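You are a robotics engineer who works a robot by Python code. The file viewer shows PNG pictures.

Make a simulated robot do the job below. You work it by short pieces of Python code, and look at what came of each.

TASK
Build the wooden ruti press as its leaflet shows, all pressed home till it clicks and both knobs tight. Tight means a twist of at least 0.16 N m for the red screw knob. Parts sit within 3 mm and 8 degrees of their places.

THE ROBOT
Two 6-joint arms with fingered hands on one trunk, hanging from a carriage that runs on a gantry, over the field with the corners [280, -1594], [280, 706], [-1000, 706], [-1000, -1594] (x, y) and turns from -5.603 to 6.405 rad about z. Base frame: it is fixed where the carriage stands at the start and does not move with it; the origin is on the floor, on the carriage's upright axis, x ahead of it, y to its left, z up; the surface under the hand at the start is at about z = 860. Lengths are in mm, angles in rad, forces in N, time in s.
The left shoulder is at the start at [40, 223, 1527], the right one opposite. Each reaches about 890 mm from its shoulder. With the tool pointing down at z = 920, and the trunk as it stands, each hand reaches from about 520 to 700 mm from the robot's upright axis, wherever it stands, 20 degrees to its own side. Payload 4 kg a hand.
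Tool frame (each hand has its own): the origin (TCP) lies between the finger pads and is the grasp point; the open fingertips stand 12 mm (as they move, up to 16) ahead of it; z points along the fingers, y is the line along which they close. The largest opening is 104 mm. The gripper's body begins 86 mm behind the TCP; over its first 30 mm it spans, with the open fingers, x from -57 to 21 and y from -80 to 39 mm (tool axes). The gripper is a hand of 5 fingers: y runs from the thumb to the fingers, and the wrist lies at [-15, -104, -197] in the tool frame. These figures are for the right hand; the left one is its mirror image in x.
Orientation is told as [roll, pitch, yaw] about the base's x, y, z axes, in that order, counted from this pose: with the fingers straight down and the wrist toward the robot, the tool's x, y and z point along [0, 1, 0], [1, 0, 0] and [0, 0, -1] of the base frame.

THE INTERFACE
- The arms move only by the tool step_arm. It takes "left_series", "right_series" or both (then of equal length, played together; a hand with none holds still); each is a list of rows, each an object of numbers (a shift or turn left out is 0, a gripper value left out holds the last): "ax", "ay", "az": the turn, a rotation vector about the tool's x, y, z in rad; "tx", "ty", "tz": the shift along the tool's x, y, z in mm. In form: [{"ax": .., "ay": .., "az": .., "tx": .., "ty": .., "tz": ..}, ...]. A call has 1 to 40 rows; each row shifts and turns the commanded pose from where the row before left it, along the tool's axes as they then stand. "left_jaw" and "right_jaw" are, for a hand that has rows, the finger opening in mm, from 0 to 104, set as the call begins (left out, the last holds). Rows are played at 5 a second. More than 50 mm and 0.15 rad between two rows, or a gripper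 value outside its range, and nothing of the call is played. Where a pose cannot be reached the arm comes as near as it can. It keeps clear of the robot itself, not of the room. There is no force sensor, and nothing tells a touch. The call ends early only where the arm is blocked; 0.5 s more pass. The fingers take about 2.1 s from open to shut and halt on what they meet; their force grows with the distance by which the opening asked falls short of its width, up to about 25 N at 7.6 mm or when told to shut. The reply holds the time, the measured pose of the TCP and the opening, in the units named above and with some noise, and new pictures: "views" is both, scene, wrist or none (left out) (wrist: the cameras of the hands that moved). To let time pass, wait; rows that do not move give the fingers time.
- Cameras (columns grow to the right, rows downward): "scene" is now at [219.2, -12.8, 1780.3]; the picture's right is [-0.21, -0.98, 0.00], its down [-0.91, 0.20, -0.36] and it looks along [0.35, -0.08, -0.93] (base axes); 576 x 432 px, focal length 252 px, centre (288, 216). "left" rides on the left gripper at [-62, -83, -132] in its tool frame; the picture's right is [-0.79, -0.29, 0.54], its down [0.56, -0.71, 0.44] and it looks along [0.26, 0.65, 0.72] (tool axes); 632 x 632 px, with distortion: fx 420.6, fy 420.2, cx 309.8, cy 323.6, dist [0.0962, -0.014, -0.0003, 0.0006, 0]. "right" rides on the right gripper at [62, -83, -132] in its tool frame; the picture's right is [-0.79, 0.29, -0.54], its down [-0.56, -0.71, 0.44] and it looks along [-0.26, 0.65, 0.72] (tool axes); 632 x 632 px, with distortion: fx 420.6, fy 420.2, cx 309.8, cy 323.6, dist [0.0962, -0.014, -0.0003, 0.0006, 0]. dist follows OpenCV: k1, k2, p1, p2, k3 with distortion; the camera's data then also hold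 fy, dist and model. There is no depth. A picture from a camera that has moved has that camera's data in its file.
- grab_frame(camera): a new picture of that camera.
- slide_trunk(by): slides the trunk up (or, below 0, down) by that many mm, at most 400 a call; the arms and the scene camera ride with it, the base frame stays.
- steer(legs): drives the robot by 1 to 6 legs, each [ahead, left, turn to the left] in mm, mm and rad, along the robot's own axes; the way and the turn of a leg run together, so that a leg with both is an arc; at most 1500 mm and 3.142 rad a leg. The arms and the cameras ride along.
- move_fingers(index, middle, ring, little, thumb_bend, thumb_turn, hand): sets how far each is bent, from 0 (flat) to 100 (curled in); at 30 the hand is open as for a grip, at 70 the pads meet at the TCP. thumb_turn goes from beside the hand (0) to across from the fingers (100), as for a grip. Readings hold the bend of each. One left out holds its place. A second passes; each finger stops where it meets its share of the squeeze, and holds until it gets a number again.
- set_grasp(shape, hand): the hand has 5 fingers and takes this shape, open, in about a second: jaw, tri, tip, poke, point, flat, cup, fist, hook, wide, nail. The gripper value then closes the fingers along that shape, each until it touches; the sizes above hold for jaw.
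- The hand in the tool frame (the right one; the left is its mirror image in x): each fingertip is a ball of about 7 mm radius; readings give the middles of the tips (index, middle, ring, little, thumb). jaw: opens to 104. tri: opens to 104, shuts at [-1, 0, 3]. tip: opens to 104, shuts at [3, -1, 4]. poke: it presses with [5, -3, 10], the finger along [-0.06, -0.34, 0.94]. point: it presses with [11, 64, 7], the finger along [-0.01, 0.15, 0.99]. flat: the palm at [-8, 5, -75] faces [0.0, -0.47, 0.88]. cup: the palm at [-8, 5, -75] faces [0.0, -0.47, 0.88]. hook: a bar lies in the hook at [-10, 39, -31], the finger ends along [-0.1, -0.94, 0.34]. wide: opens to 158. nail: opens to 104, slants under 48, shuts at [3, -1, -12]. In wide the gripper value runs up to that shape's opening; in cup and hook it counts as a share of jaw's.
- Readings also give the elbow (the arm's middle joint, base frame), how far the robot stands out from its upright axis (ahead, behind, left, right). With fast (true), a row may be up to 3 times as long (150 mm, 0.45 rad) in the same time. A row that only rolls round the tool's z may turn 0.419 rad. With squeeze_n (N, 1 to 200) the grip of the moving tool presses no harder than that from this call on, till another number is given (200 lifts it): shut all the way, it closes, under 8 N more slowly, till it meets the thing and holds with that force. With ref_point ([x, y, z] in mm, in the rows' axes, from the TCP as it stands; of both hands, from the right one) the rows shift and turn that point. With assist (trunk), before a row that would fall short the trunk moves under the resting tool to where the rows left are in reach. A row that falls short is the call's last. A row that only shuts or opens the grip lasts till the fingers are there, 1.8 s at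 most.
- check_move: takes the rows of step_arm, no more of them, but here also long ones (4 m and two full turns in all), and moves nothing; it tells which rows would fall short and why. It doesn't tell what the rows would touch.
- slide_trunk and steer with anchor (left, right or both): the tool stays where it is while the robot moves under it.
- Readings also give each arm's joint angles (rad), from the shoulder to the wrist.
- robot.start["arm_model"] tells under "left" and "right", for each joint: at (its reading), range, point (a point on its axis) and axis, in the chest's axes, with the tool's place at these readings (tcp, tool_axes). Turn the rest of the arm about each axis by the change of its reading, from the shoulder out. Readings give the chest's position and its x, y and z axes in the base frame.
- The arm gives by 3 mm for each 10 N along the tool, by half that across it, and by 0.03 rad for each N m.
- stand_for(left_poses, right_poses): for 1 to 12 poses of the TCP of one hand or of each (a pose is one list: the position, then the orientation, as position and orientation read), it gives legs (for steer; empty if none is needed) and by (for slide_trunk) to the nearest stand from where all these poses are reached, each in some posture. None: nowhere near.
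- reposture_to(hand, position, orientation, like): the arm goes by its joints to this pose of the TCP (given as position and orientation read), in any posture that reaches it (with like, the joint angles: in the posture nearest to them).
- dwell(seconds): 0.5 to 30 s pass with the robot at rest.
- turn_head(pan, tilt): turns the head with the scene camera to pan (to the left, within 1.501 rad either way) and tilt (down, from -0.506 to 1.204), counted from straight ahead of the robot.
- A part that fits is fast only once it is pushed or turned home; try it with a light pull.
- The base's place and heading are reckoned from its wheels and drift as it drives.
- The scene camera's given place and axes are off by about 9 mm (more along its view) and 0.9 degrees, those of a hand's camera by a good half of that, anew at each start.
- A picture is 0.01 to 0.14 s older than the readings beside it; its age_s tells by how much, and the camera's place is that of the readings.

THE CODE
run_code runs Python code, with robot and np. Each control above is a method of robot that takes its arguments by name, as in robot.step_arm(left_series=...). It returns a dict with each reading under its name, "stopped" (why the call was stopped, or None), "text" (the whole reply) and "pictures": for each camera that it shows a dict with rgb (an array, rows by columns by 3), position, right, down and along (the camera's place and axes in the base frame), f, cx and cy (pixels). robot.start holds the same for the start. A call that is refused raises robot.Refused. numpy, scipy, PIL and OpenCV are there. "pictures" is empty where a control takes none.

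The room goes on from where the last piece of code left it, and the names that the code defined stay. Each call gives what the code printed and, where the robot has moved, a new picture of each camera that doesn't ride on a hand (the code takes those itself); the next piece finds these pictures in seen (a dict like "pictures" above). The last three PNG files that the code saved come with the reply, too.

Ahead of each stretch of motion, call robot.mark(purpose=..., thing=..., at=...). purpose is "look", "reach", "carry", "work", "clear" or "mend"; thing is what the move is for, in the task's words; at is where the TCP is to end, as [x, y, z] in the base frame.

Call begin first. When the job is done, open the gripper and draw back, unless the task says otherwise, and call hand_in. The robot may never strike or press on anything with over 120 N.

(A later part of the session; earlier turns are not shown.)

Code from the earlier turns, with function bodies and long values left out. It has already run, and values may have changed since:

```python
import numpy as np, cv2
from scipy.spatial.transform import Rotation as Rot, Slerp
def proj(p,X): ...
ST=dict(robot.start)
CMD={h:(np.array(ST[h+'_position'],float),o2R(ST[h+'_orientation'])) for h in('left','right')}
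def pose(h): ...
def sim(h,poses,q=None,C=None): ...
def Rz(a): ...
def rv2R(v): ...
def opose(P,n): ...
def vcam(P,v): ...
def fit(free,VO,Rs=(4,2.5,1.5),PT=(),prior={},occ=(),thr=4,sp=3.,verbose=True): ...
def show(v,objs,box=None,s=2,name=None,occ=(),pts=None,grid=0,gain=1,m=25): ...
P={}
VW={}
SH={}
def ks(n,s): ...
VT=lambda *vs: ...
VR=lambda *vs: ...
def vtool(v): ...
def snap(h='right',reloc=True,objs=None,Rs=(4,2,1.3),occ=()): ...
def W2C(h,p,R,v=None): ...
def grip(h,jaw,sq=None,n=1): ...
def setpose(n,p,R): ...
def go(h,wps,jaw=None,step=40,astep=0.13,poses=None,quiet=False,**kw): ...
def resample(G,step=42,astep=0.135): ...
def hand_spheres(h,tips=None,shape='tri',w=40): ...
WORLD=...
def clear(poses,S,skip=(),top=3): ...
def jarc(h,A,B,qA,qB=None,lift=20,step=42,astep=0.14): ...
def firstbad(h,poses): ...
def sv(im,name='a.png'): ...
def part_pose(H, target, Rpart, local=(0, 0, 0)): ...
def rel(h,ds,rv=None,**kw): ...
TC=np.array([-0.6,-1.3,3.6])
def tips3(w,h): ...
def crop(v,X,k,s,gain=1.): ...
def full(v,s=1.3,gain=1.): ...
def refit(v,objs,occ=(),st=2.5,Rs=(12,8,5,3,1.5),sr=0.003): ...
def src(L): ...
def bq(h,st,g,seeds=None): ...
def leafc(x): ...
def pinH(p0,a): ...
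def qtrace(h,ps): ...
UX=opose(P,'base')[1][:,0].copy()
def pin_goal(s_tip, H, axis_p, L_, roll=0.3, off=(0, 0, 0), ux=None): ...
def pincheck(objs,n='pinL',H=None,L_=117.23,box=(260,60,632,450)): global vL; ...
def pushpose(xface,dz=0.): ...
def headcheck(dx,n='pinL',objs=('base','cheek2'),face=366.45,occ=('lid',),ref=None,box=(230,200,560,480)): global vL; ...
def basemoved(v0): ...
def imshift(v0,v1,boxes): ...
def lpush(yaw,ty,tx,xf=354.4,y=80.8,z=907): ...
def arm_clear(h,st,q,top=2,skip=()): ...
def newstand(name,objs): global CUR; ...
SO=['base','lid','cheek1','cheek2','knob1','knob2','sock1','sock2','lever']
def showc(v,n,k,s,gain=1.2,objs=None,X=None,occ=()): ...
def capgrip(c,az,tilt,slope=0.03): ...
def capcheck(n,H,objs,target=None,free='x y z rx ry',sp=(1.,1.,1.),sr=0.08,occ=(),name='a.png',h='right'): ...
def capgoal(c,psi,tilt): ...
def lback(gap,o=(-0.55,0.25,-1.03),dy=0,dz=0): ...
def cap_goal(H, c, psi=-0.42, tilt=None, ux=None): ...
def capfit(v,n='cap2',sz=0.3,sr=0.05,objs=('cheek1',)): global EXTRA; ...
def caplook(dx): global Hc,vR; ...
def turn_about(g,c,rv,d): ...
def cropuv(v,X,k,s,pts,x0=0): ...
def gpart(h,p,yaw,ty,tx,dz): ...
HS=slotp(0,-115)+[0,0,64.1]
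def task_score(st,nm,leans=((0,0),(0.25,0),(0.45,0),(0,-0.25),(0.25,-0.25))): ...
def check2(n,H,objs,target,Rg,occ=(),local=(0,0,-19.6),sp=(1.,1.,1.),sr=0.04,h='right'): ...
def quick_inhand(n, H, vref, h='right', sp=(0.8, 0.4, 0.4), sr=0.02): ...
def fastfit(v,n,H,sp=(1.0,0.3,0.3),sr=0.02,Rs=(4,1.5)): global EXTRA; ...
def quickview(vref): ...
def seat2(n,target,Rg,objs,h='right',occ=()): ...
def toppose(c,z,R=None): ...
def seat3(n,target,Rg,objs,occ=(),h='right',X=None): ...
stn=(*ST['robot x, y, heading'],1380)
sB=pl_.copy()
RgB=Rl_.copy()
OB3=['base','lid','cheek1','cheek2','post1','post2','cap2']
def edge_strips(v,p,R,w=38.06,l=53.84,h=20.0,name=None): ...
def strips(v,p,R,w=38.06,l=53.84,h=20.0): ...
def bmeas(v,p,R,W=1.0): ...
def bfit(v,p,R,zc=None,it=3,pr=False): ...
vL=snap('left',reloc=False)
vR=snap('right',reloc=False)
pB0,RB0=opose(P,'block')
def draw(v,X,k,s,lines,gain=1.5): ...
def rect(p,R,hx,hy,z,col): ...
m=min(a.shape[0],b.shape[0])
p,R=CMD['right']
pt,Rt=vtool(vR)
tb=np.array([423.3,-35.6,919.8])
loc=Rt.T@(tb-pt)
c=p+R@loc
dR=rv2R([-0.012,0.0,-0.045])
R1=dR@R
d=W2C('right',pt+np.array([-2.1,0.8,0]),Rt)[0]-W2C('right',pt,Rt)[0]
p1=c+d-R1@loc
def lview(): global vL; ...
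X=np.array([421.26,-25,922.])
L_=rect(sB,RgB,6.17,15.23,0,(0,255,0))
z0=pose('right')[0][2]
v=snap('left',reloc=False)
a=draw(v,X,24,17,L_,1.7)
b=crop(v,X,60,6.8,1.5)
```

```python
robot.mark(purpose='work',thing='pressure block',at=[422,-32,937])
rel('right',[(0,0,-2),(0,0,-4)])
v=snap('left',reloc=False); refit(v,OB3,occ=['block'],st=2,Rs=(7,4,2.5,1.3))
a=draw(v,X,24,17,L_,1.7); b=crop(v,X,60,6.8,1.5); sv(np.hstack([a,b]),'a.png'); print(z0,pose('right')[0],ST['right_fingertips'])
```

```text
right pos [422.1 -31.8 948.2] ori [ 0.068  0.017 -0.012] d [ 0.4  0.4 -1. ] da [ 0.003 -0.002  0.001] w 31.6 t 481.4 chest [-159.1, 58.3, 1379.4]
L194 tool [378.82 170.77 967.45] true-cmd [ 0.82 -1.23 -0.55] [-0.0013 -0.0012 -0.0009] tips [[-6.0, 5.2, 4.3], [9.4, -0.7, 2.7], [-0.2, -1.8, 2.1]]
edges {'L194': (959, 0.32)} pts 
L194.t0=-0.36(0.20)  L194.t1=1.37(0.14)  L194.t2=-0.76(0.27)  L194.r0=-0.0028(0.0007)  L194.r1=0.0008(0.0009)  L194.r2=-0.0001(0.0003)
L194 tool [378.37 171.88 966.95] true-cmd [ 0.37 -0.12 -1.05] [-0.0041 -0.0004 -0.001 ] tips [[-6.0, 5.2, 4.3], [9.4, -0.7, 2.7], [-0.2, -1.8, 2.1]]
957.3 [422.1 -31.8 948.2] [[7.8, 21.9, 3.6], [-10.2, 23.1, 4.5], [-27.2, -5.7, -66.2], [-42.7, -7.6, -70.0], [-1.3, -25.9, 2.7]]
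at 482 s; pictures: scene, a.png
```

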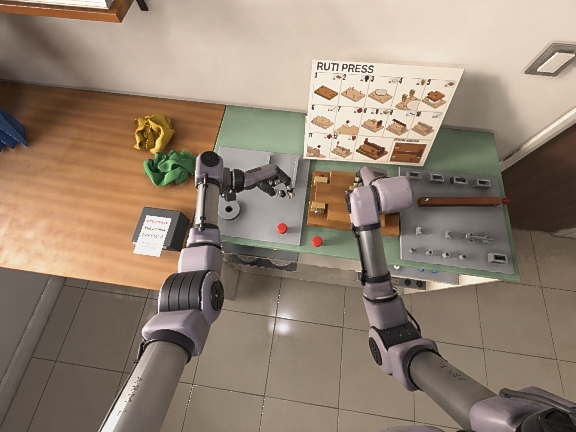

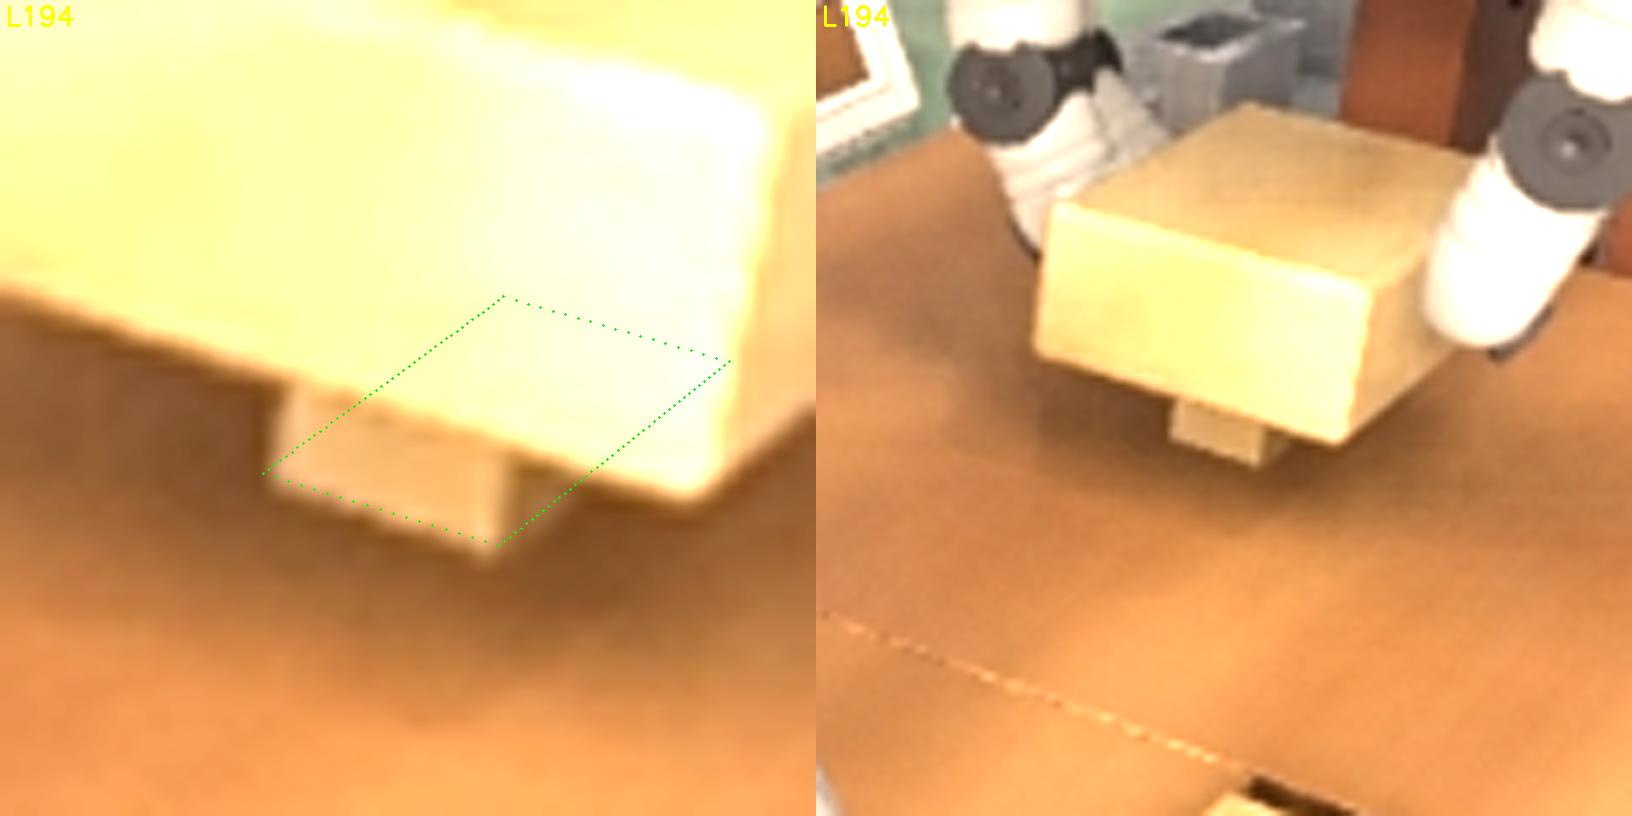

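```python
print(CMD['right'][0])
rel('right',[(0,0,-4),(0,0,-8),(0,0,-11.5),(0,0,-14),(0,0,-16.5),(0,0,-19)],jaw=0,squeeze_n=25)
v=snap('left',reloc=False); setpose('block',sB+[0,0,0.4],RgB); refit(v,OB3,occ=['block'],st=2,Rs=(7,4,2.5,1.3))
key='block'; f0=SH[key]; SH[key]=lambda P:[q for i,q in enumerate(f0(P)) if i!=1]
try:
    fit(['block.z'],{v:['block']},Rs=(4,2,1.3),sp=1.5); print('z over seat',round(P['block.z']-sB[2],2))
    a=showc(v,'block',60,6.8,1.5,X=X)
finally: SH[key]=f0
b=crop(v,X,60,6.8,1.5); m=min(a.shape[0],b.shape[0]); sv(np.hstack([a[:m],b[:m]]),'a.png'); print(z0,pose('right')[0],ST['right_fingertips'])
```

```text
[421.74414667 -32.19064074 949.23824532]
right pos [423.2 -31.1 937.4] ori [ 0.07   0.014 -0.013] d [1.5 1.1 7.2] da [ 0.005 -0.005  0.   ] w 31.6 t 485.9 chest [-158.7, 58.1, 1379.6]
L195 tool [379.36 170.45 967.4 ] true-cmd [ 1.36 -1.55 -0.6 ] [-0.0016 -0.0016 -0.0009] tips [[-6.0, 5.2, 4.3], [9.4, -0.7, 2.7], [-0.2, -1.8, 2.1]]
edges {'L195': (962, 0.31)} pts 
L195.t0=-0.28(0.20)  L195.t1=1.44(0.14)  L195.t2=-1.02(0.27)  L195.r0=-0.0038(0.0008)  L195.r1=0.0017(0.0009)  L195.r2=-0.0003(0.0003)
L195 tool [378.9  171.53 966.7 ] true-cmd [ 0.9  -0.47 -1.3 ] [-0.0053  0.     -0.0011] tips [[-6.0, 5.2, 4.3], [9.4, -0.7, 2.7], [-0.2, -1.8, 2.1]]
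edges {'L195': (210, 0.39)} pts 
block.z=919.40(0.08)
z over seat 0.1
957.3 [423.2 -31.1 937.4] [[7.1, 22.3, 4.0], [-9.7, 22.4, 3.0], [-27.2, -5.7, -66.2], [-42.7, -7.6, -70.0], [-1.3, -25.9, 2.7]]
at 487 s; pictures: scene, a.png
```

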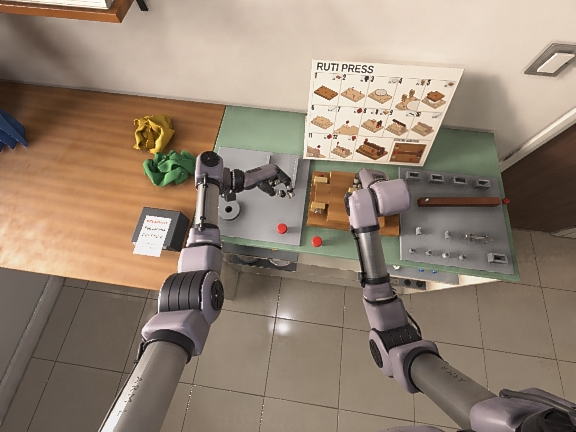

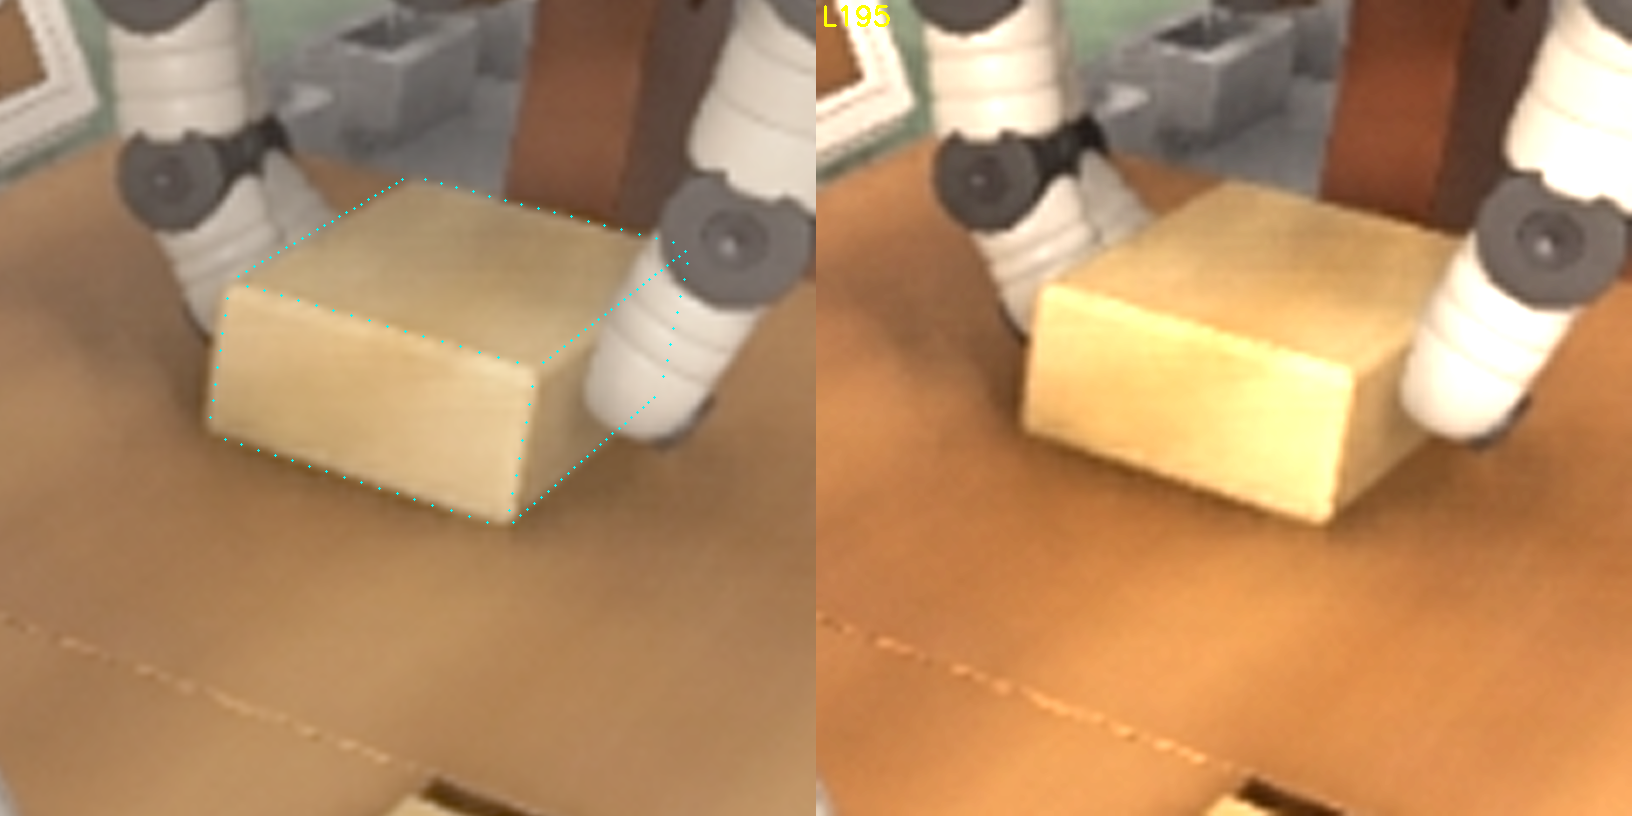

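```python
vHome=v
rel('right',[(0,0,4),(0,0,7),(0,0,9),(0,0,11)])
v=snap('left',reloc=False); refit(v,[o for o in OB3 if o!='lid'],occ=['block','lid'],st=2,Rs=(7,4,2.5,1.3))
a=np.hstack([crop(vHome,X,150,2.7,1.3),crop(v,X,150,2.7,1.3)]); sv(a,'a.png')
sv(np.hstack([crop(vHome,X,60,6.8,1.5),crop(v,X,60,6.8,1.5)]),'b.png'); print(ST['right_fingertips'])
```

```text
right pos [421.6 -30.9 938.3] ori [ 0.068  0.018 -0.013] d [-0.1  1.3 -2.9] da [ 0.003 -0.001  0.   ] w 30.9 t 489.9 chest [-159.4, 58.4, 1379.3]
L196 tool [378.49 170.98 967.52] true-cmd [ 0.49 -1.02 -0.48] [-0.0013 -0.0009 -0.0009] tips [[-6.0, 5.2, 4.3], [9.4, -0.7, 2.7], [-0.2, -1.8, 2.1]]
edges {'L196': (623, 0.24)} pts 
L196.t0=0.13(0.29)  L196.t1=0.80(0.17)  L196.t2=-0.70(0.34)  L196.r0=-0.0012(0.0010)  L196.r1=0.0029(0.0013)  L196.r2=-0.0009(0.0004)
L196 tool [378.26 171.6  966.75] true-cmd [ 0.26 -0.4  -1.25] [-0.0025  0.002  -0.0018] tips [[-6.0, 5.2, 4.3], [9.4, -0.7, 2.7], [-0.2, -1.8, 2.1]]
[[7.8, 23.0, 4.6], [-10.2, 22.8, 3.6], [-27.2, -5.7, -66.2], [-42.7, -7.6, -70.0], [0.6, -26.3, 2.9]]
at 491 s; pictures: scene, a.png, b.png
```

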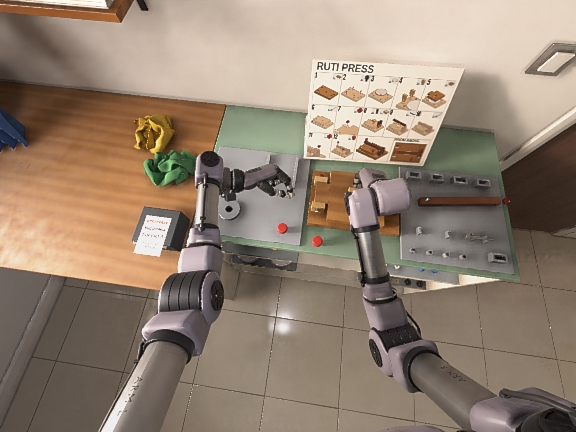

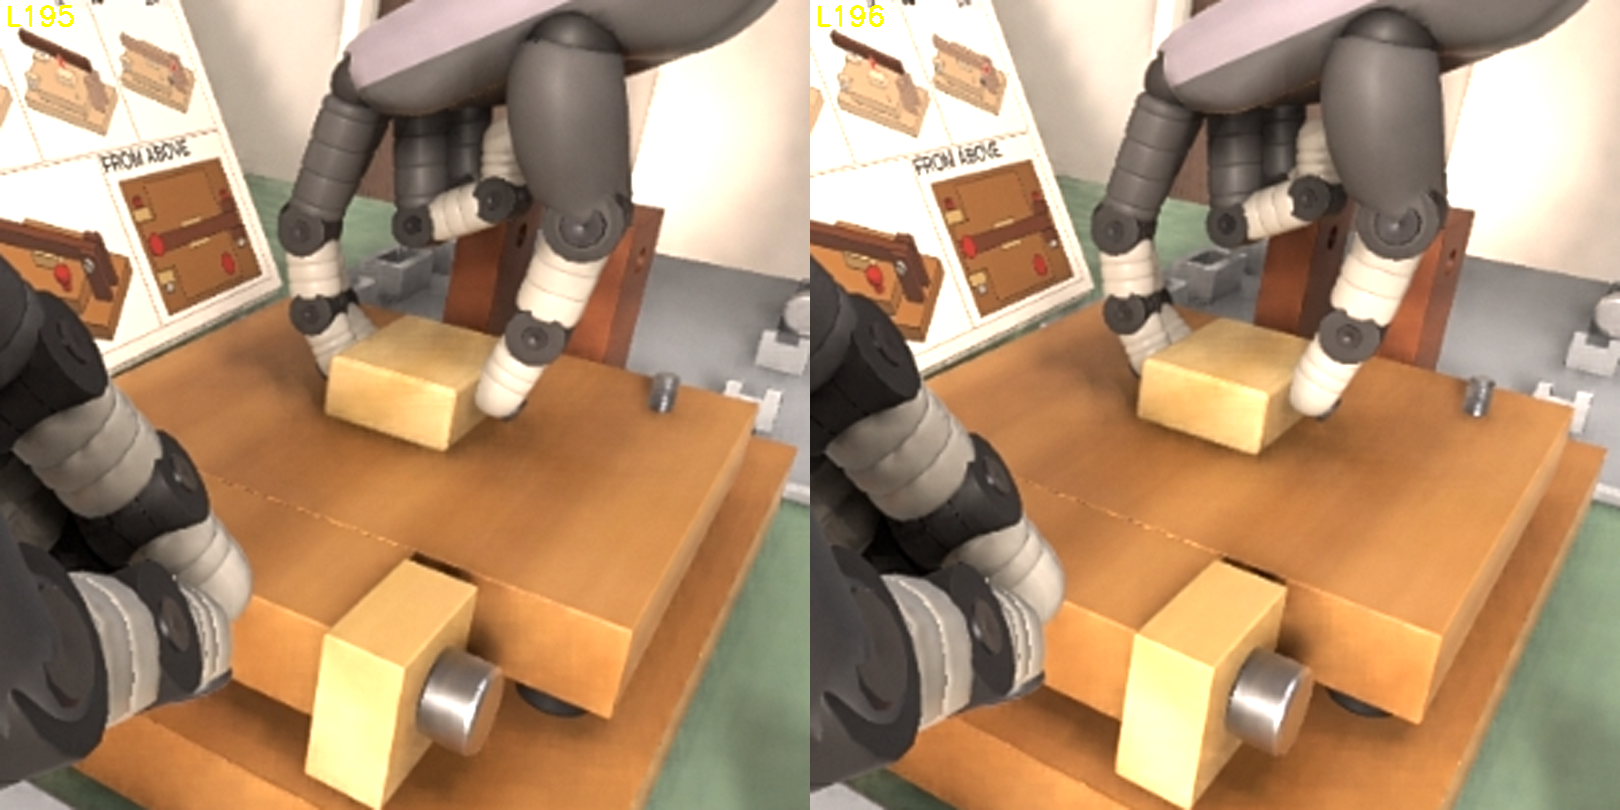

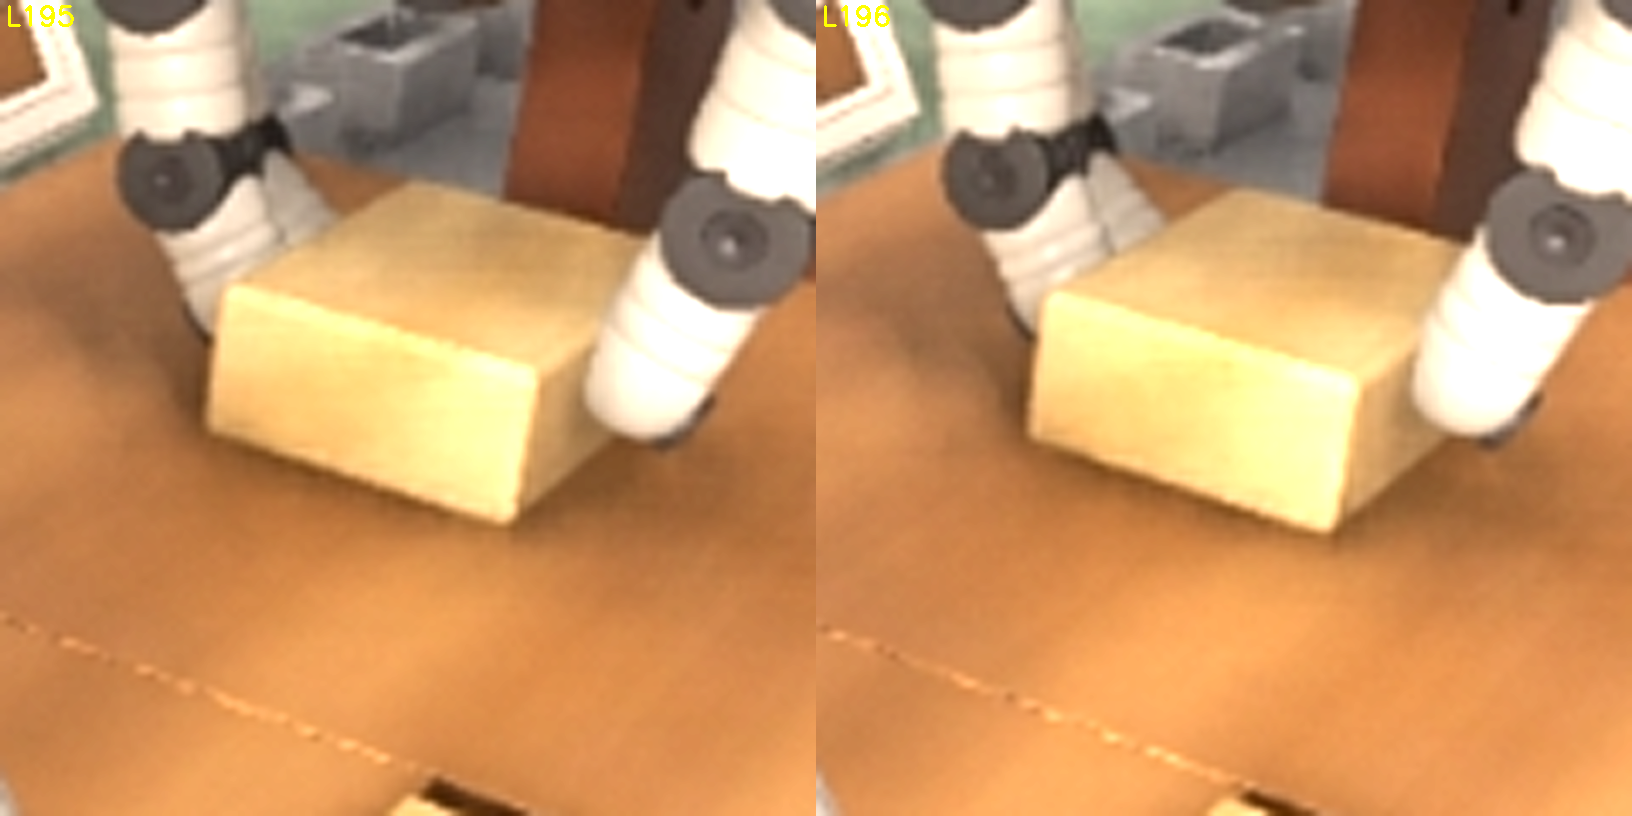

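```python
rel('right',[(0,0,1.5),(0,0,2.5)])
v=snap('left',reloc=False); refit(v,[o for o in OB3 if o!='lid'],occ=['block','lid'],st=2,Rs=(7,4,2.5,1.3))
a=np.hstack([show(vHome,['lid','block'],box=(150,200,450,500),s=2.7,gain=1.3,occ=['block']),show(v,['lid','block'],box=(150,200,450,500),s=2.7,gain=1.3,occ=['block'])]); sv(a,'a.png')
sv(np.hstack([crop(vHome,X,150,2.7,1.3),crop(v,X,150,2.7,1.3)]),'b.png'); print(ST['right_fingertips'])
```

```text
right pos [421.6 -30.8 942.4] ori [ 0.068  0.018 -0.013] d [-0.1  1.4 -1.3] da [ 0.003 -0.001  0.   ] w 30.9 t 493.7 chest [-159.4, 58.5, 1379.4]
L197 tool [378.49 170.99 967.21] true-cmd [ 0.49 -1.01 -0.79] [-0.0011 -0.0009 -0.0009] tips [[-6.0, 5.2, 4.3], [9.4, -0.7, 2.7], [-0.2, -1.8, 2.1]]
edges {'L197': (611, 0.25)} pts 
L197.t0=0.08(0.30)  L197.t1=0.70(0.19)  L197.t2=-0.54(0.34)  L197.r0=-0.0006(0.0011)  L197.r1=0.0028(0.0013)  L197.r2=-0.0008(0.0004)
L197 tool [378.23 171.57 966.54] true-cmd [ 0.23 -0.43 -1.46] [-0.0018  0.0018 -0.0017] tips [[-6.0, 5.2, 4.3], [9.4, -0.7, 2.7], [-0.2, -1.8, 2.1]]
[[7.8, 23.0, 4.6], [-10.2, 22.8, 3.6], [-27.2, -5.7, -66.2], [-42.7, -7.6, -70.0], [0.6, -26.3, 2.9]]
at 494 s; pictures: scene, a.png, b.png
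```

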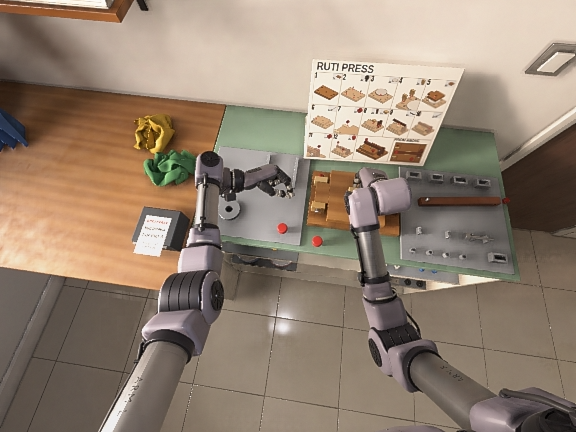

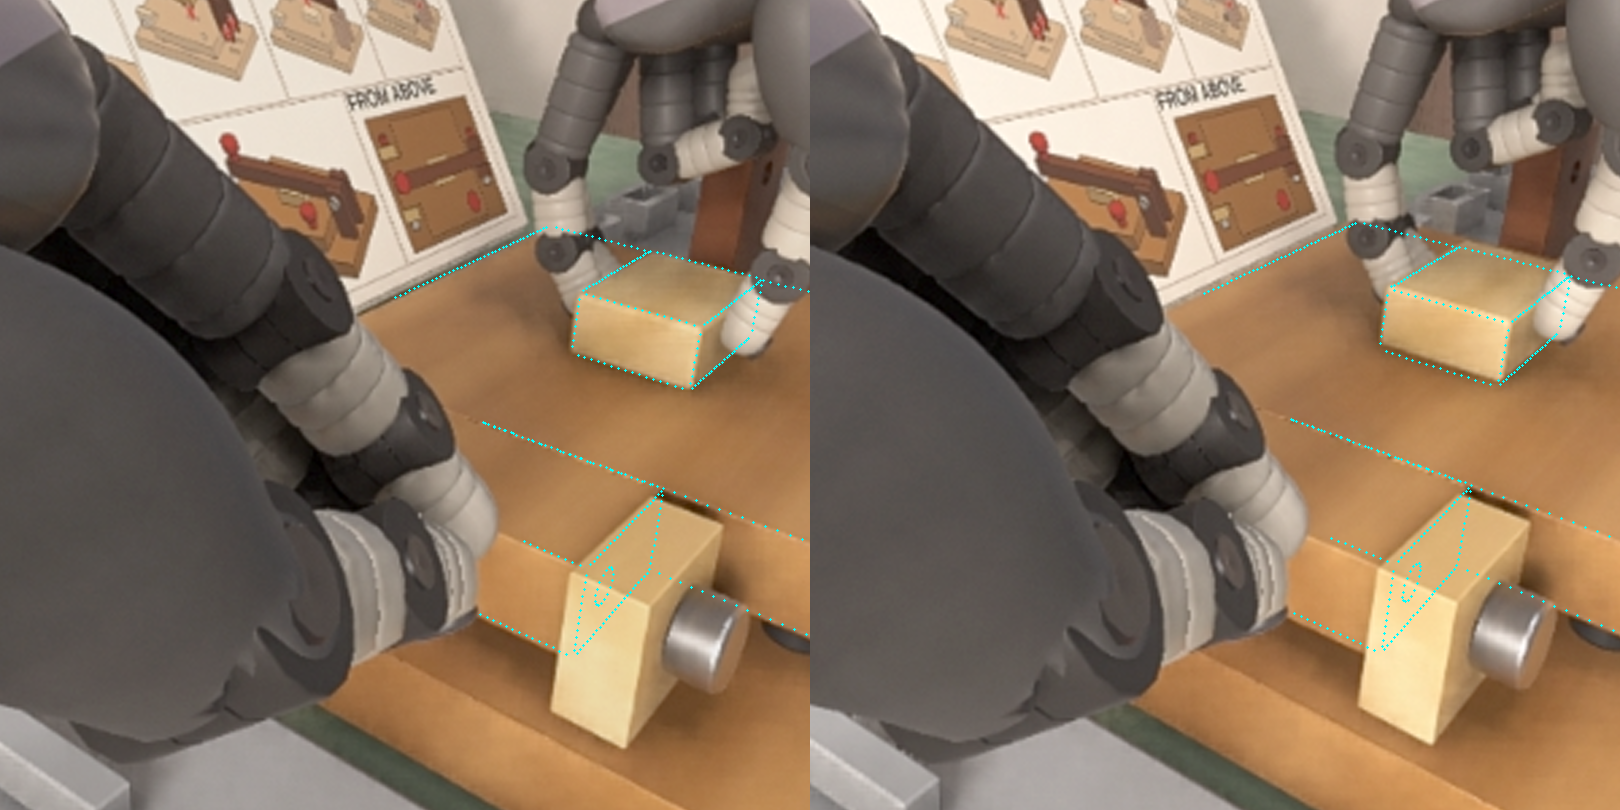

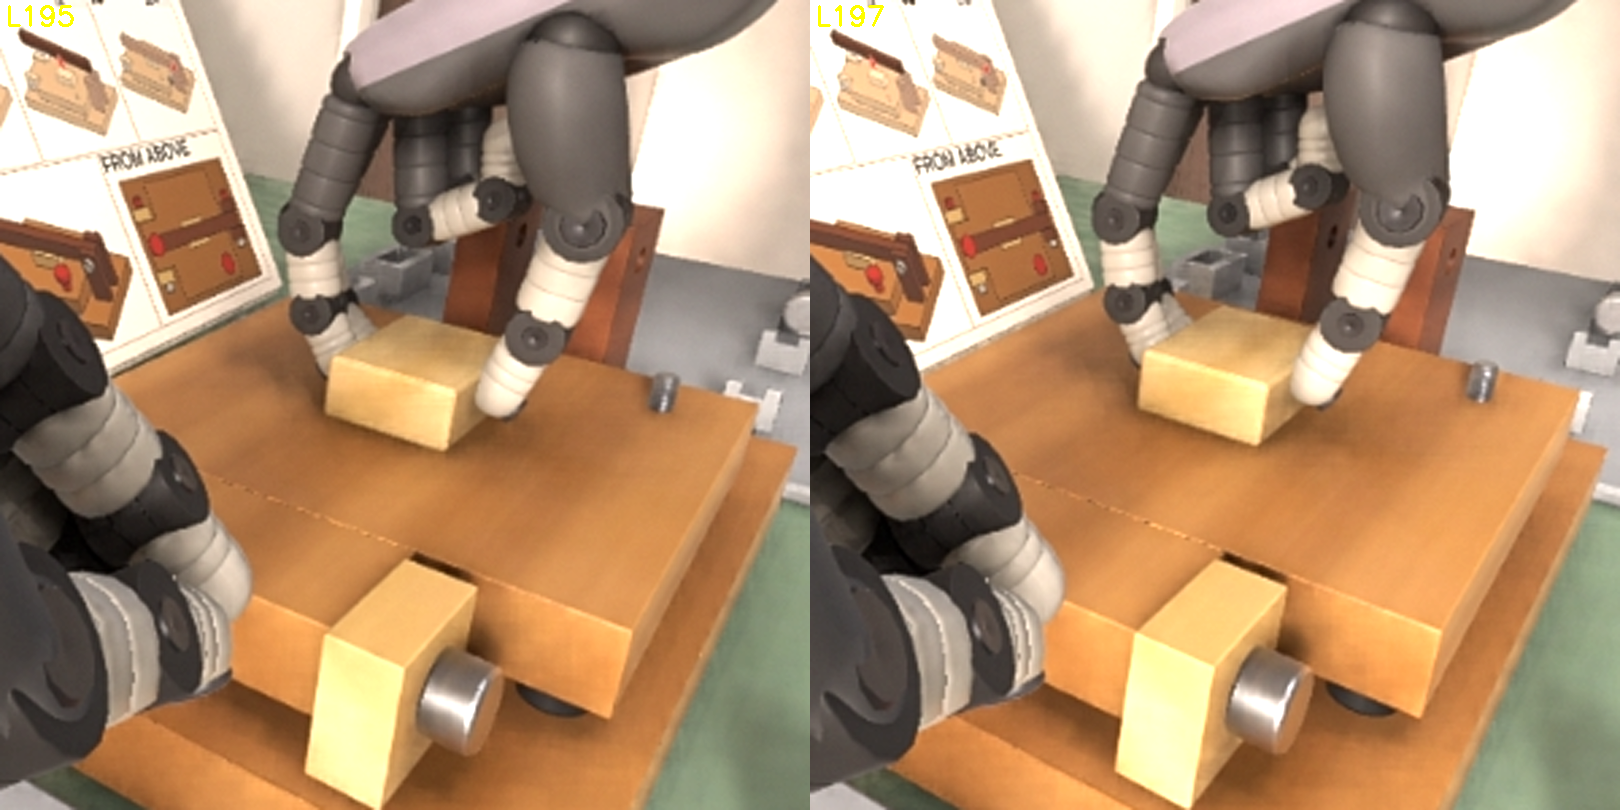

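```python
setpose('block',sB,RgB)
print(SH['lever'](P)); print(SH['post'](P)); print(opose(P,'post1'),opose(P,'post2'))
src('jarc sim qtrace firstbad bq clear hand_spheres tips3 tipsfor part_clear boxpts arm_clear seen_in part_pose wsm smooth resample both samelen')
print(TC, SO)
```

```text
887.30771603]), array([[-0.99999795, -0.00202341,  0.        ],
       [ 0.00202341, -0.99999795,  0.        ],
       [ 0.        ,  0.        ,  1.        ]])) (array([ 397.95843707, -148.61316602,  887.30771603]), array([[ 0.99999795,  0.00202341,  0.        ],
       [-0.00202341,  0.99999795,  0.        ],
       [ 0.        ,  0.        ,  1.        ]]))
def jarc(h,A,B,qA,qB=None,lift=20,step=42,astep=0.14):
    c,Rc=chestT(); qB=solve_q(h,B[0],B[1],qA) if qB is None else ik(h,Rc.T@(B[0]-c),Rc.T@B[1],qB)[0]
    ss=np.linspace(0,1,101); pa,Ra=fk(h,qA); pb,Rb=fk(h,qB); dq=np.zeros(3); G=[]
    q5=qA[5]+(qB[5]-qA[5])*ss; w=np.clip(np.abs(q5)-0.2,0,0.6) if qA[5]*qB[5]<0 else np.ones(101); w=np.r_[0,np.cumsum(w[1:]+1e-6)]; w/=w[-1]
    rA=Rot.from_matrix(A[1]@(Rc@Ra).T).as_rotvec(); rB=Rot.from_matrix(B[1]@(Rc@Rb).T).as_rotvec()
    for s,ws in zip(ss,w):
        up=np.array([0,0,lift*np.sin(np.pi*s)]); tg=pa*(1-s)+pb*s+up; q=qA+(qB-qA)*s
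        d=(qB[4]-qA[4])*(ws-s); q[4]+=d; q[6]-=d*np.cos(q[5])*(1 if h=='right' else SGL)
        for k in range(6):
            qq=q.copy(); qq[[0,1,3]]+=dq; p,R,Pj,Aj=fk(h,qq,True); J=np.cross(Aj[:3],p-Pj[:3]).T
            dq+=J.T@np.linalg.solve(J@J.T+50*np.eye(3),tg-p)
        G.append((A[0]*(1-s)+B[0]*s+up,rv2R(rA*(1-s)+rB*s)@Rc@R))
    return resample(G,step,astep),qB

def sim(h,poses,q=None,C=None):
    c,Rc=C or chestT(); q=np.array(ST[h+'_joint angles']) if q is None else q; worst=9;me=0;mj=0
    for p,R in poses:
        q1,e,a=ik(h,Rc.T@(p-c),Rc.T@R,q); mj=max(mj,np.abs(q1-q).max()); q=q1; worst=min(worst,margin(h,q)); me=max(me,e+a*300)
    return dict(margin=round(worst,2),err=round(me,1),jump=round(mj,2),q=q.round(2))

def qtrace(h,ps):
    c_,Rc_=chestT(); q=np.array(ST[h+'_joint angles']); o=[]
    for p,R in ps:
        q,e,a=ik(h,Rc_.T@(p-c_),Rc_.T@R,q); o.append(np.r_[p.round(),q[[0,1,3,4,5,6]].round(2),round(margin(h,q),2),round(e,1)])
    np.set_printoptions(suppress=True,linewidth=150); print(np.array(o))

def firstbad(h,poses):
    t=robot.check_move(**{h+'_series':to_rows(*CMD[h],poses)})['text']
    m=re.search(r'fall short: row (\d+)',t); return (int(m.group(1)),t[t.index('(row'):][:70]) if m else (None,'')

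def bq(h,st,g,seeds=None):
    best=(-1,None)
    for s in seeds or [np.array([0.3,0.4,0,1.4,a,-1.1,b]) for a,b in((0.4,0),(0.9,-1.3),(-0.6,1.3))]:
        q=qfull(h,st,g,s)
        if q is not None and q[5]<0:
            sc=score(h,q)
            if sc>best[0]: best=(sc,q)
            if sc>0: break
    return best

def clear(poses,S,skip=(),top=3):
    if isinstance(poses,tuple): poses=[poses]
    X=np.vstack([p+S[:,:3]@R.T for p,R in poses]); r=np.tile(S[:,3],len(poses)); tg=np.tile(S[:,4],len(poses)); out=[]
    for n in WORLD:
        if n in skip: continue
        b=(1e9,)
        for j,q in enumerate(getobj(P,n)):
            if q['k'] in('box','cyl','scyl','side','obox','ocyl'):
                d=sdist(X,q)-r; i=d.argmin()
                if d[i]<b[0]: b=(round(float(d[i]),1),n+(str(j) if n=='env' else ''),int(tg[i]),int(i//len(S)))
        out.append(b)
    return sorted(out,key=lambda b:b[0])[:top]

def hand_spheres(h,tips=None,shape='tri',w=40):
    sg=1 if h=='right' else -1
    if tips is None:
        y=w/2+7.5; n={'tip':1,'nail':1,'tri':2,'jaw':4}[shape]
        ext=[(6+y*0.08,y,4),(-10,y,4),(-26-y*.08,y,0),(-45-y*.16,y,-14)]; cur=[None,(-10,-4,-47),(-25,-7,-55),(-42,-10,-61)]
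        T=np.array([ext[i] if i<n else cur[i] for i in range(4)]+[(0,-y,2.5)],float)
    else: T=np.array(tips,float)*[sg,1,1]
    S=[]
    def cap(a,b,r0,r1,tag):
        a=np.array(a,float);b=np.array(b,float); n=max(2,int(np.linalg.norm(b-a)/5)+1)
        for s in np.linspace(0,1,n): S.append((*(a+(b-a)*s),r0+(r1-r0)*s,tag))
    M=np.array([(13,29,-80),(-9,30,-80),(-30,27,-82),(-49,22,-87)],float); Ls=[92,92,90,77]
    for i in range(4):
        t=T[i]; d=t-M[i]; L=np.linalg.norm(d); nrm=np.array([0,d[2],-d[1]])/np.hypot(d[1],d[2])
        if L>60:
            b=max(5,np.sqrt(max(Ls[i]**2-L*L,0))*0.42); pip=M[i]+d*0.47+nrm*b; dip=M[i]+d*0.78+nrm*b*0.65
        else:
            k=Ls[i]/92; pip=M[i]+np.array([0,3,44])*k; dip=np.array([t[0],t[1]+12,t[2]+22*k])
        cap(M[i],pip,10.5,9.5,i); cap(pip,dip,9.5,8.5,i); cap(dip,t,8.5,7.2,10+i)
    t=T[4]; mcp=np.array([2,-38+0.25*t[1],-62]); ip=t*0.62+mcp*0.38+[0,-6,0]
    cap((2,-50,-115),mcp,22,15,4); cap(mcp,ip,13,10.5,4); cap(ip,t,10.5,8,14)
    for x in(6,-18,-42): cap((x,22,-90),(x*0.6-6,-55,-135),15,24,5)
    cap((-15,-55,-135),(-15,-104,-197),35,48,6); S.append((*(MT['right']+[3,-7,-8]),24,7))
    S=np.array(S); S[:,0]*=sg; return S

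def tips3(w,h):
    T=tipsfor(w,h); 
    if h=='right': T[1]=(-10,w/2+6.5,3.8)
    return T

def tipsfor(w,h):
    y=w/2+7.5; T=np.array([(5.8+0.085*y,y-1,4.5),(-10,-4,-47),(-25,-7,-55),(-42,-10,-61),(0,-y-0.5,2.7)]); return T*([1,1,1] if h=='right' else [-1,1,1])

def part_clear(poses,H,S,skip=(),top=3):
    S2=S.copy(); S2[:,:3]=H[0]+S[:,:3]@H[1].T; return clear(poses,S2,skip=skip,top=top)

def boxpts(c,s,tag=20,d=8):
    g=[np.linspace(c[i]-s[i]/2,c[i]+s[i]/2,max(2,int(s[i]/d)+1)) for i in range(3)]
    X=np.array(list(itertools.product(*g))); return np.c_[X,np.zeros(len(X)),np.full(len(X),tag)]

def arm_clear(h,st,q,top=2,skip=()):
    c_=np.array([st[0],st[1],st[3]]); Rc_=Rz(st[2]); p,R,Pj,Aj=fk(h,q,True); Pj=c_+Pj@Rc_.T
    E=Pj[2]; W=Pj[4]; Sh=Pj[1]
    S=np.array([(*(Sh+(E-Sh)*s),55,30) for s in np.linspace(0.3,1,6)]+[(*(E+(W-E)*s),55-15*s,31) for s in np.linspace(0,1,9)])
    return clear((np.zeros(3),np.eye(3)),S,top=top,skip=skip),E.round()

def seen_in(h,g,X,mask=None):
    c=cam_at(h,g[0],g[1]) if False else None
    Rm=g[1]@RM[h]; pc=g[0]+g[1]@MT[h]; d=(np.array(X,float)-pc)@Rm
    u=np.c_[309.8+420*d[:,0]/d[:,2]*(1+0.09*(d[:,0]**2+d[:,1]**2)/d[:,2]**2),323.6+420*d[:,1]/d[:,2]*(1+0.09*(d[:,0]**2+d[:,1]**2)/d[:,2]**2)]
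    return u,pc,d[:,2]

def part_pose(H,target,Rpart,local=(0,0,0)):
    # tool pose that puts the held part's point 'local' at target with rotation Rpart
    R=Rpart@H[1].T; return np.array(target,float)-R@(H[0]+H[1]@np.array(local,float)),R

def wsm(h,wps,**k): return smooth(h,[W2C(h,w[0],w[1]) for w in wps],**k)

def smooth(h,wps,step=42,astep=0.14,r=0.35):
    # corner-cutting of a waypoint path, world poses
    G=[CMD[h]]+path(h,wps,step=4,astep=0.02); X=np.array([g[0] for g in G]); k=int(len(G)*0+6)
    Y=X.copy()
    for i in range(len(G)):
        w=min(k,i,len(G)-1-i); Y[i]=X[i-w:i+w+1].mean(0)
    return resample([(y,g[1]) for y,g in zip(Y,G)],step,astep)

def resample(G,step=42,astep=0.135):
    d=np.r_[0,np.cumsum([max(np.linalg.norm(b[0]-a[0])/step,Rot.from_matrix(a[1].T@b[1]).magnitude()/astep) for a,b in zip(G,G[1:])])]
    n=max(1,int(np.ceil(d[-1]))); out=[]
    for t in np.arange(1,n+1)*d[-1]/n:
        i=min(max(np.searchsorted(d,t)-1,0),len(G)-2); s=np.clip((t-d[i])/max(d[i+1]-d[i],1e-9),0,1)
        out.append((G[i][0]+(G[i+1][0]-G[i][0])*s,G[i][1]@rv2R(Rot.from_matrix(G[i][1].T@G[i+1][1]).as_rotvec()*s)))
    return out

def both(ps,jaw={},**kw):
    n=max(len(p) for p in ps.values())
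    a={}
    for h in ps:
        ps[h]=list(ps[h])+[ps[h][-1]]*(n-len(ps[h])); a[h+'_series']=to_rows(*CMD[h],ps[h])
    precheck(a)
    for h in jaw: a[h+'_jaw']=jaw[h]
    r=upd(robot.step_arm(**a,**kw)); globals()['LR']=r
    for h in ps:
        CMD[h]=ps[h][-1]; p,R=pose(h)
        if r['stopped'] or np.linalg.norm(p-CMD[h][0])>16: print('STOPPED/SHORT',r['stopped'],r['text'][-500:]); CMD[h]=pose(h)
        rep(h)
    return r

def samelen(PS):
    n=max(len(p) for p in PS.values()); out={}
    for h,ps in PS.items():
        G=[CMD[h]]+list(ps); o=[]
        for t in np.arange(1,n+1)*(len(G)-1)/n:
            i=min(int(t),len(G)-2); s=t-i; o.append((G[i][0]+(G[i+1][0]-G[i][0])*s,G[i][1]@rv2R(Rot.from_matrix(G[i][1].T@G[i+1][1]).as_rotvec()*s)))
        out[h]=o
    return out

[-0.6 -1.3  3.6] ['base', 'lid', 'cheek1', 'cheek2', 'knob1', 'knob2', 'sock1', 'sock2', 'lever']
at 494 s; pictures: none, as the robot has not moved
```

```python
for n in('lever','post','cheek'):
    for q in SH[n](P): print(n,q['k'],np.round(q['c'],2),np.round(q['h'],2),np.round(q['R'][:,2],1))
print(WORLD, HS, UX)
for n in('post1','post2','block'):
    if n not in WORLD: WORLD.append(n)
pl,Rl=opose(P,'lever'); RgL=Rz(np.arctan2(UX[1],UX[0]))
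S30=hand_spheres('right',tips3(44,'right')); S24=hand_spheres('right',tips3(18,'right'))
for ly in(105,112,120):
  for ty in(0.0,0.15,0.3):
    for tx in (0,):
        gA=gpart('right',pl+Rl@[0,ly,0],P['lever.a'],ty,tx,1.5); H=(gA[1].T@(pl-gA[0]),gA[1].T@Rl); gB=part_pose(H,HS,RgL)
        sa,qa=bq('right',stn,gA); sb,qb=bq('right',stn,gB)
        print(ly,ty,round(sa,2),round(sb,2),clear(gA,S30,skip=['lever'],top=2),clear(gB,S30,skip=['lever'],top=3),clear(gB,S24,skip=['lever'],top=2))
```

```text
lever box [  0.   111.63   0.  ] [ 11.86 125.63  11.65] [0. 0. 1.]
lever hole [0. 0. 0.] [ 4.3   4.3  11.86] [1. 0. 0.]
lever side [  0.   220.87  17.65] [4. 4. 6.] [0. 0. 1.]
post box [ 0.    0.   39.92] [ 8.86 19.79 39.92] [0. 0. 1.]
post box [ 0.    0.   -9.79] [ 6.   15.    9.79] [0. 0. 1.]
post hole [ 0.    0.   64.11] [4.3  4.3  8.86] [1. 0. 0.]
cheek box [ 0.    0.   17.94] [ 8.94 19.73 17.94] [0. 0. 1.]
cheek box [ 0.    0.   -9.79] [ 6.   15.    9.79] [0. 0. 1.]
cheek hole [ 0.    0.   20.03] [4.3  4.3  8.94] [1. 0. 0.]
['env', 'leaf', 'base', 'knob1', 'knob2', 'block', 'bump1', 'bump2', 'bump3', 'bump4', 'cheek1', 'cheek2', 'post1', 'post2', 'sock1', 'sock2', 'sock3', 'sock4', 'lever', 'disc', 'lid', 'pinS', 'cap1', 'cap2', 'pinL'] [ 419.95839203 -148.65768098  951.40771603] [ 0.99999795 -0.00202341  0.        ]
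105 0.0 0.4 0.16 [(4.9, 'env2', 10, 0), (16.6, 'sock3', 1, 0)] [(8.8, 'block', 10, 0), (25.5, 'lid', 10, 0), (44.5, 'post1', 3, 0)] [(5.5, 'block', 10, 0), (25.5, 'lid', 10, 0)]
105 0.15 0.39 0.26 [(4.2, 'env2', 11, 0), (15.6, 'sock3', 1, 0)] [(8.1, 'block', 11, 0), (24.8, 'lid', 11, 0), (33.7, 'post1', 3, 0)] [(4.8, 'block', 11, 0), (24.8, 'lid', 11, 0)]
105 0.3 0.45 0.37 [(2.8, 'env2', 11, 0), (14.6, 'sock3', 1, 0)] [(7.0, 'block', 11, 0), (23.0, 'post1', 3, 0), (23.4, 'lid', 11, 0)] [(3.5, 'block', 11, 0), (23.0, 'post1', 3, 0)]
112 0.0 0.41 0.14 [(4.9, 'env2', 10, 0), (17.4, 'sock3', 1, 0)] [(8.9, 'block', 10, 0), (25.5, 'lid', 10, 0), (49.5, 'post1', 3, 0)] [(5.5, 'block', 10, 0), (25.5, 'lid', 10, 0)]
112 0.15 0.39 0.24 [(4.2, 'env2', 11, 0), (16.5, 'sock3', 1, 0)] [(8.1, 'block', 11, 0), (24.8, 'lid', 11, 0), (38.7, 'post1', 3, 0)] [(4.8, 'block', 11, 0), (24.8, 'lid', 11, 0)]
112 0.3 0.44 0.34 [(2.8, 'env2', 11, 0), (15.5, 'sock3', 1, 0)] [(7.1, 'block', 11, 0), (23.4, 'lid', 11, 0), (28.3, 'post1', 3, 0)] [(3.5, 'block', 11, 0), (23.4, 'lid', 11, 0)]
120 0.0 0.42 0.11 [(4.9, 'env2', 10, 0), (18.4, 'sock3', 1, 0)] [(8.9, 'block', 10, 0), (25.5, 'lid', 10, 0), (49.5, 'disc', 10, 0)] [(5.5, 'block', 10, 0), (25.5, 'lid', 10, 0)]
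120 0.15 0.39 0.21 [(4.2, 'env2', 11, 0), (17.5, 'sock3', 1, 0)] [(8.2, 'block', 11, 0), (24.8, 'lid', 11, 0), (45.0, 'post1', 3, 0)] [(4.8, 'block', 11, 0), (24.8, 'lid', 11, 0)]
120 0.3 0.43 0.31 [(2.8, 'env2', 11, 0), (16.5, 'sock3', 1, 0)] [(7.2, 'block', 11, 0), (23.4, 'lid', 11, 0), (34.9, 'post1', 3, 0)] [(3.5, 'block', 11, 0), (23.4, 'lid', 11, 0)]
at 494 s; pictures: none, as the robot has not moved
```

```python
gA=gpart('right',pl+Rl@[0,112,0],P['lever.a'],0.25,0,2.5)
rel('right',[(0,0,-3),(0,0,-6.3)])
robot.mark(purpose='clear',thing='pressure block',at=[422,-32,985])
grip('right',54)
p,R=CMD['right']; up=[(p+[0,0,14],R),(p+[2,-3,45],R),(p+[5,-20,75],R)]
A=up[-1]; B=W2C('right',gA[0]+[0,0,75],gA[1]); qA=sim('right',up)['q']
mid,qB=jarc('right',A,B,qA,None,lift=45)
C=W2C('right',gA[0]+[0,0,32],gA[1])
ps=up+mid+[(B[0]*0.4+C[0]*0.6,C[1]),C]
print(sim('right',ps),firstbad('right',ps)); S54=hand_spheres('right',tips3(54,'right')); print(clear(resample(ps,8,0.05),S54,top=4)); qtrace('right',ps)
```

```text
right pos [421.7 -30.7 938.3] ori [ 0.071  0.016 -0.013] d [-0.   1.5  0.9] da [ 0.006 -0.003  0.   ] w 31.0 t 497.3 chest [-159.2, 58.4, 1379.6]
grip None 53.3 [[8.6, 34.6, 3.7], [-10.1, 34.3, 4.2], [-0.4, -33.7, 3.2]] t 499.2
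{'margin': np.float64(0.16), 'err': np.float64(0.0), 'jump': np.float64(0.22), 'q': array([-0.13,  1.05,  0.  ,  1.37,  1.36, -0.69, -0.03])} (None, '')
[(14.0, 'block', 11, 0), (23.4, 'lever', 11, 56), (27.7, 'lid', 11, 0), (30.7, 'sock3', 11, 56)]
[[ 422.    -32.    951.      0.14   -0.02    1.85   -0.19   -1.38    0.37    0.16    0.  ]
 [ 424.    -35.    982.      0.18   -0.01    1.91   -0.18   -1.48    0.36    0.17    0.  ]
 [ 427.    -52.   1012.      0.21    0.06    1.97   -0.11   -1.57    0.36    0.24    0.  ]
 [ 431.    -82.   1021.      0.13    0.2     2.05    0.03   -1.48    0.34    0.38    0.  ]
 [ 434.   -112.   1028.      0.06    0.37    2.1     0.18   -1.39    0.32    0.42    0.  ]
 [ 438.   -144.   1033.     -0.01    0.57    2.11    0.33   -1.3     0.29    0.4     0.  ]
 [ 443.   -181.   1035.     -0.07    0.79    2.09    0.51   -1.19    0.26    0.43    0.  ]
 [ 448.   -221.   1030.     -0.13    1.      2.02    0.71   -1.06    0.23    0.49    0.  ]
 [ 453.   -260.   1019.     -0.18    1.14    1.92    0.9    -0.95    0.2     0.6     0.  ]
 [ 458.   -296.   1003.     -0.22    1.21    1.79    1.08   -0.84    0.16    0.72    0.  ]
 [ 462.   -326.    988.     -0.25    1.24    1.67    1.22   -0.75    0.14    0.84    0.  ]
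 [ 465.   -350.    974.     -0.26    1.23    1.57    1.34   -0.68    0.12    0.9     0.  ]
 [ 467.   -371.    961.     -0.26    1.22    1.48    1.44   -0.62    0.1     0.89    0.  ]
 [ 467.   -371.    935.     -0.18    1.11    1.42    1.38   -0.67    0.03    0.97    0.  ]
 [ 467.   -371.    918.     -0.13    1.05    1.37    1.36   -0.69   -0.03    1.02    0.  ]]
at 500 s; pictures: scene
```

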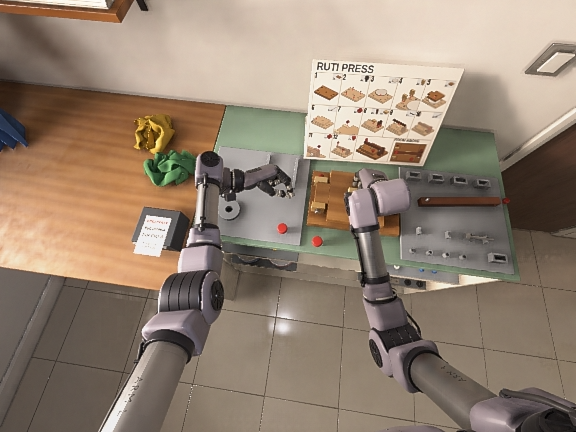

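```python
robot.mark(purpose='reach',thing='lever',at=gA[0].round().tolist())
go('right',None,poses=ps,jaw=50)
v=snap('right',reloc=False); print(P['lever.x'],P['lever.y'],P['lever.a'])
sv(np.hstack([show(v,['lever','sock1','sock2','sock3','sock4','pinS'],s=1.3,gain=1.3),full(v)]))
```

```text
right pos [ 465.6 -369.5  916.6] ori [0.252 0.003 0.138] d [-1.7  1.4 -1.4] da [0.004 0.001 0.   ] w 50.0 t 504.0 chest [-159.1, 58.5, 1379.5]
R198 tool [ 467.22 -371.14  916.9 ] true-cmd [-0.06 -0.21 -1.14] [ 0.0006  0.0008 -0.0029] tips [[7.9, 31.8, 4.2], [-9.6, 31.7, 3.5], [0.6, -31.9, 2.5]]
481.5135854029453 -481.24546770860877 0.1363038630987659
Traceback (most recent call last):
  File "code339", line 4, in <module>
    sv(np.hstack([show(v,['lever','sock1','sock2','sock3','sock4','pinS'],s=1.3,gain=1.3),full(v)]))
       ~~~~~~~~~^^^^^^^^^^^^^^^^^^^^^^^^^^^^^^^^^^^^^^^^^^^^^^^^^^^^^^^^^^^^^^^^^^^^^^^^^^^^^^^^^^^
ValueError: all the input array dimensions except for the concatenation axis must match exactly, but along dimension 0, the array at index 0 has size 821 and the array at index 1 has size 822
at 505 s; pictures: scene
```

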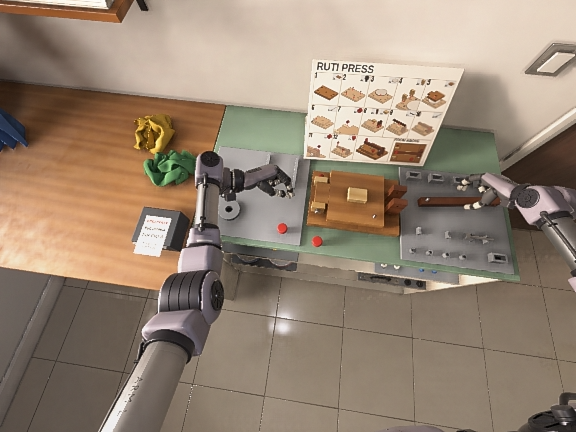

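```python
def hs(*ims):
    m=max(i.shape[0] for i in ims); return np.hstack([np.pad(i,((0,m-i.shape[0]),(0,0),(0,0))) for i in ims])
sv(hs(show(v,['lever','sock1','sock2','sock3','sock4','pinS'],s=1.3,gain=1.3),full(v)))
```

```text
at 505 s; pictures: a.png
```

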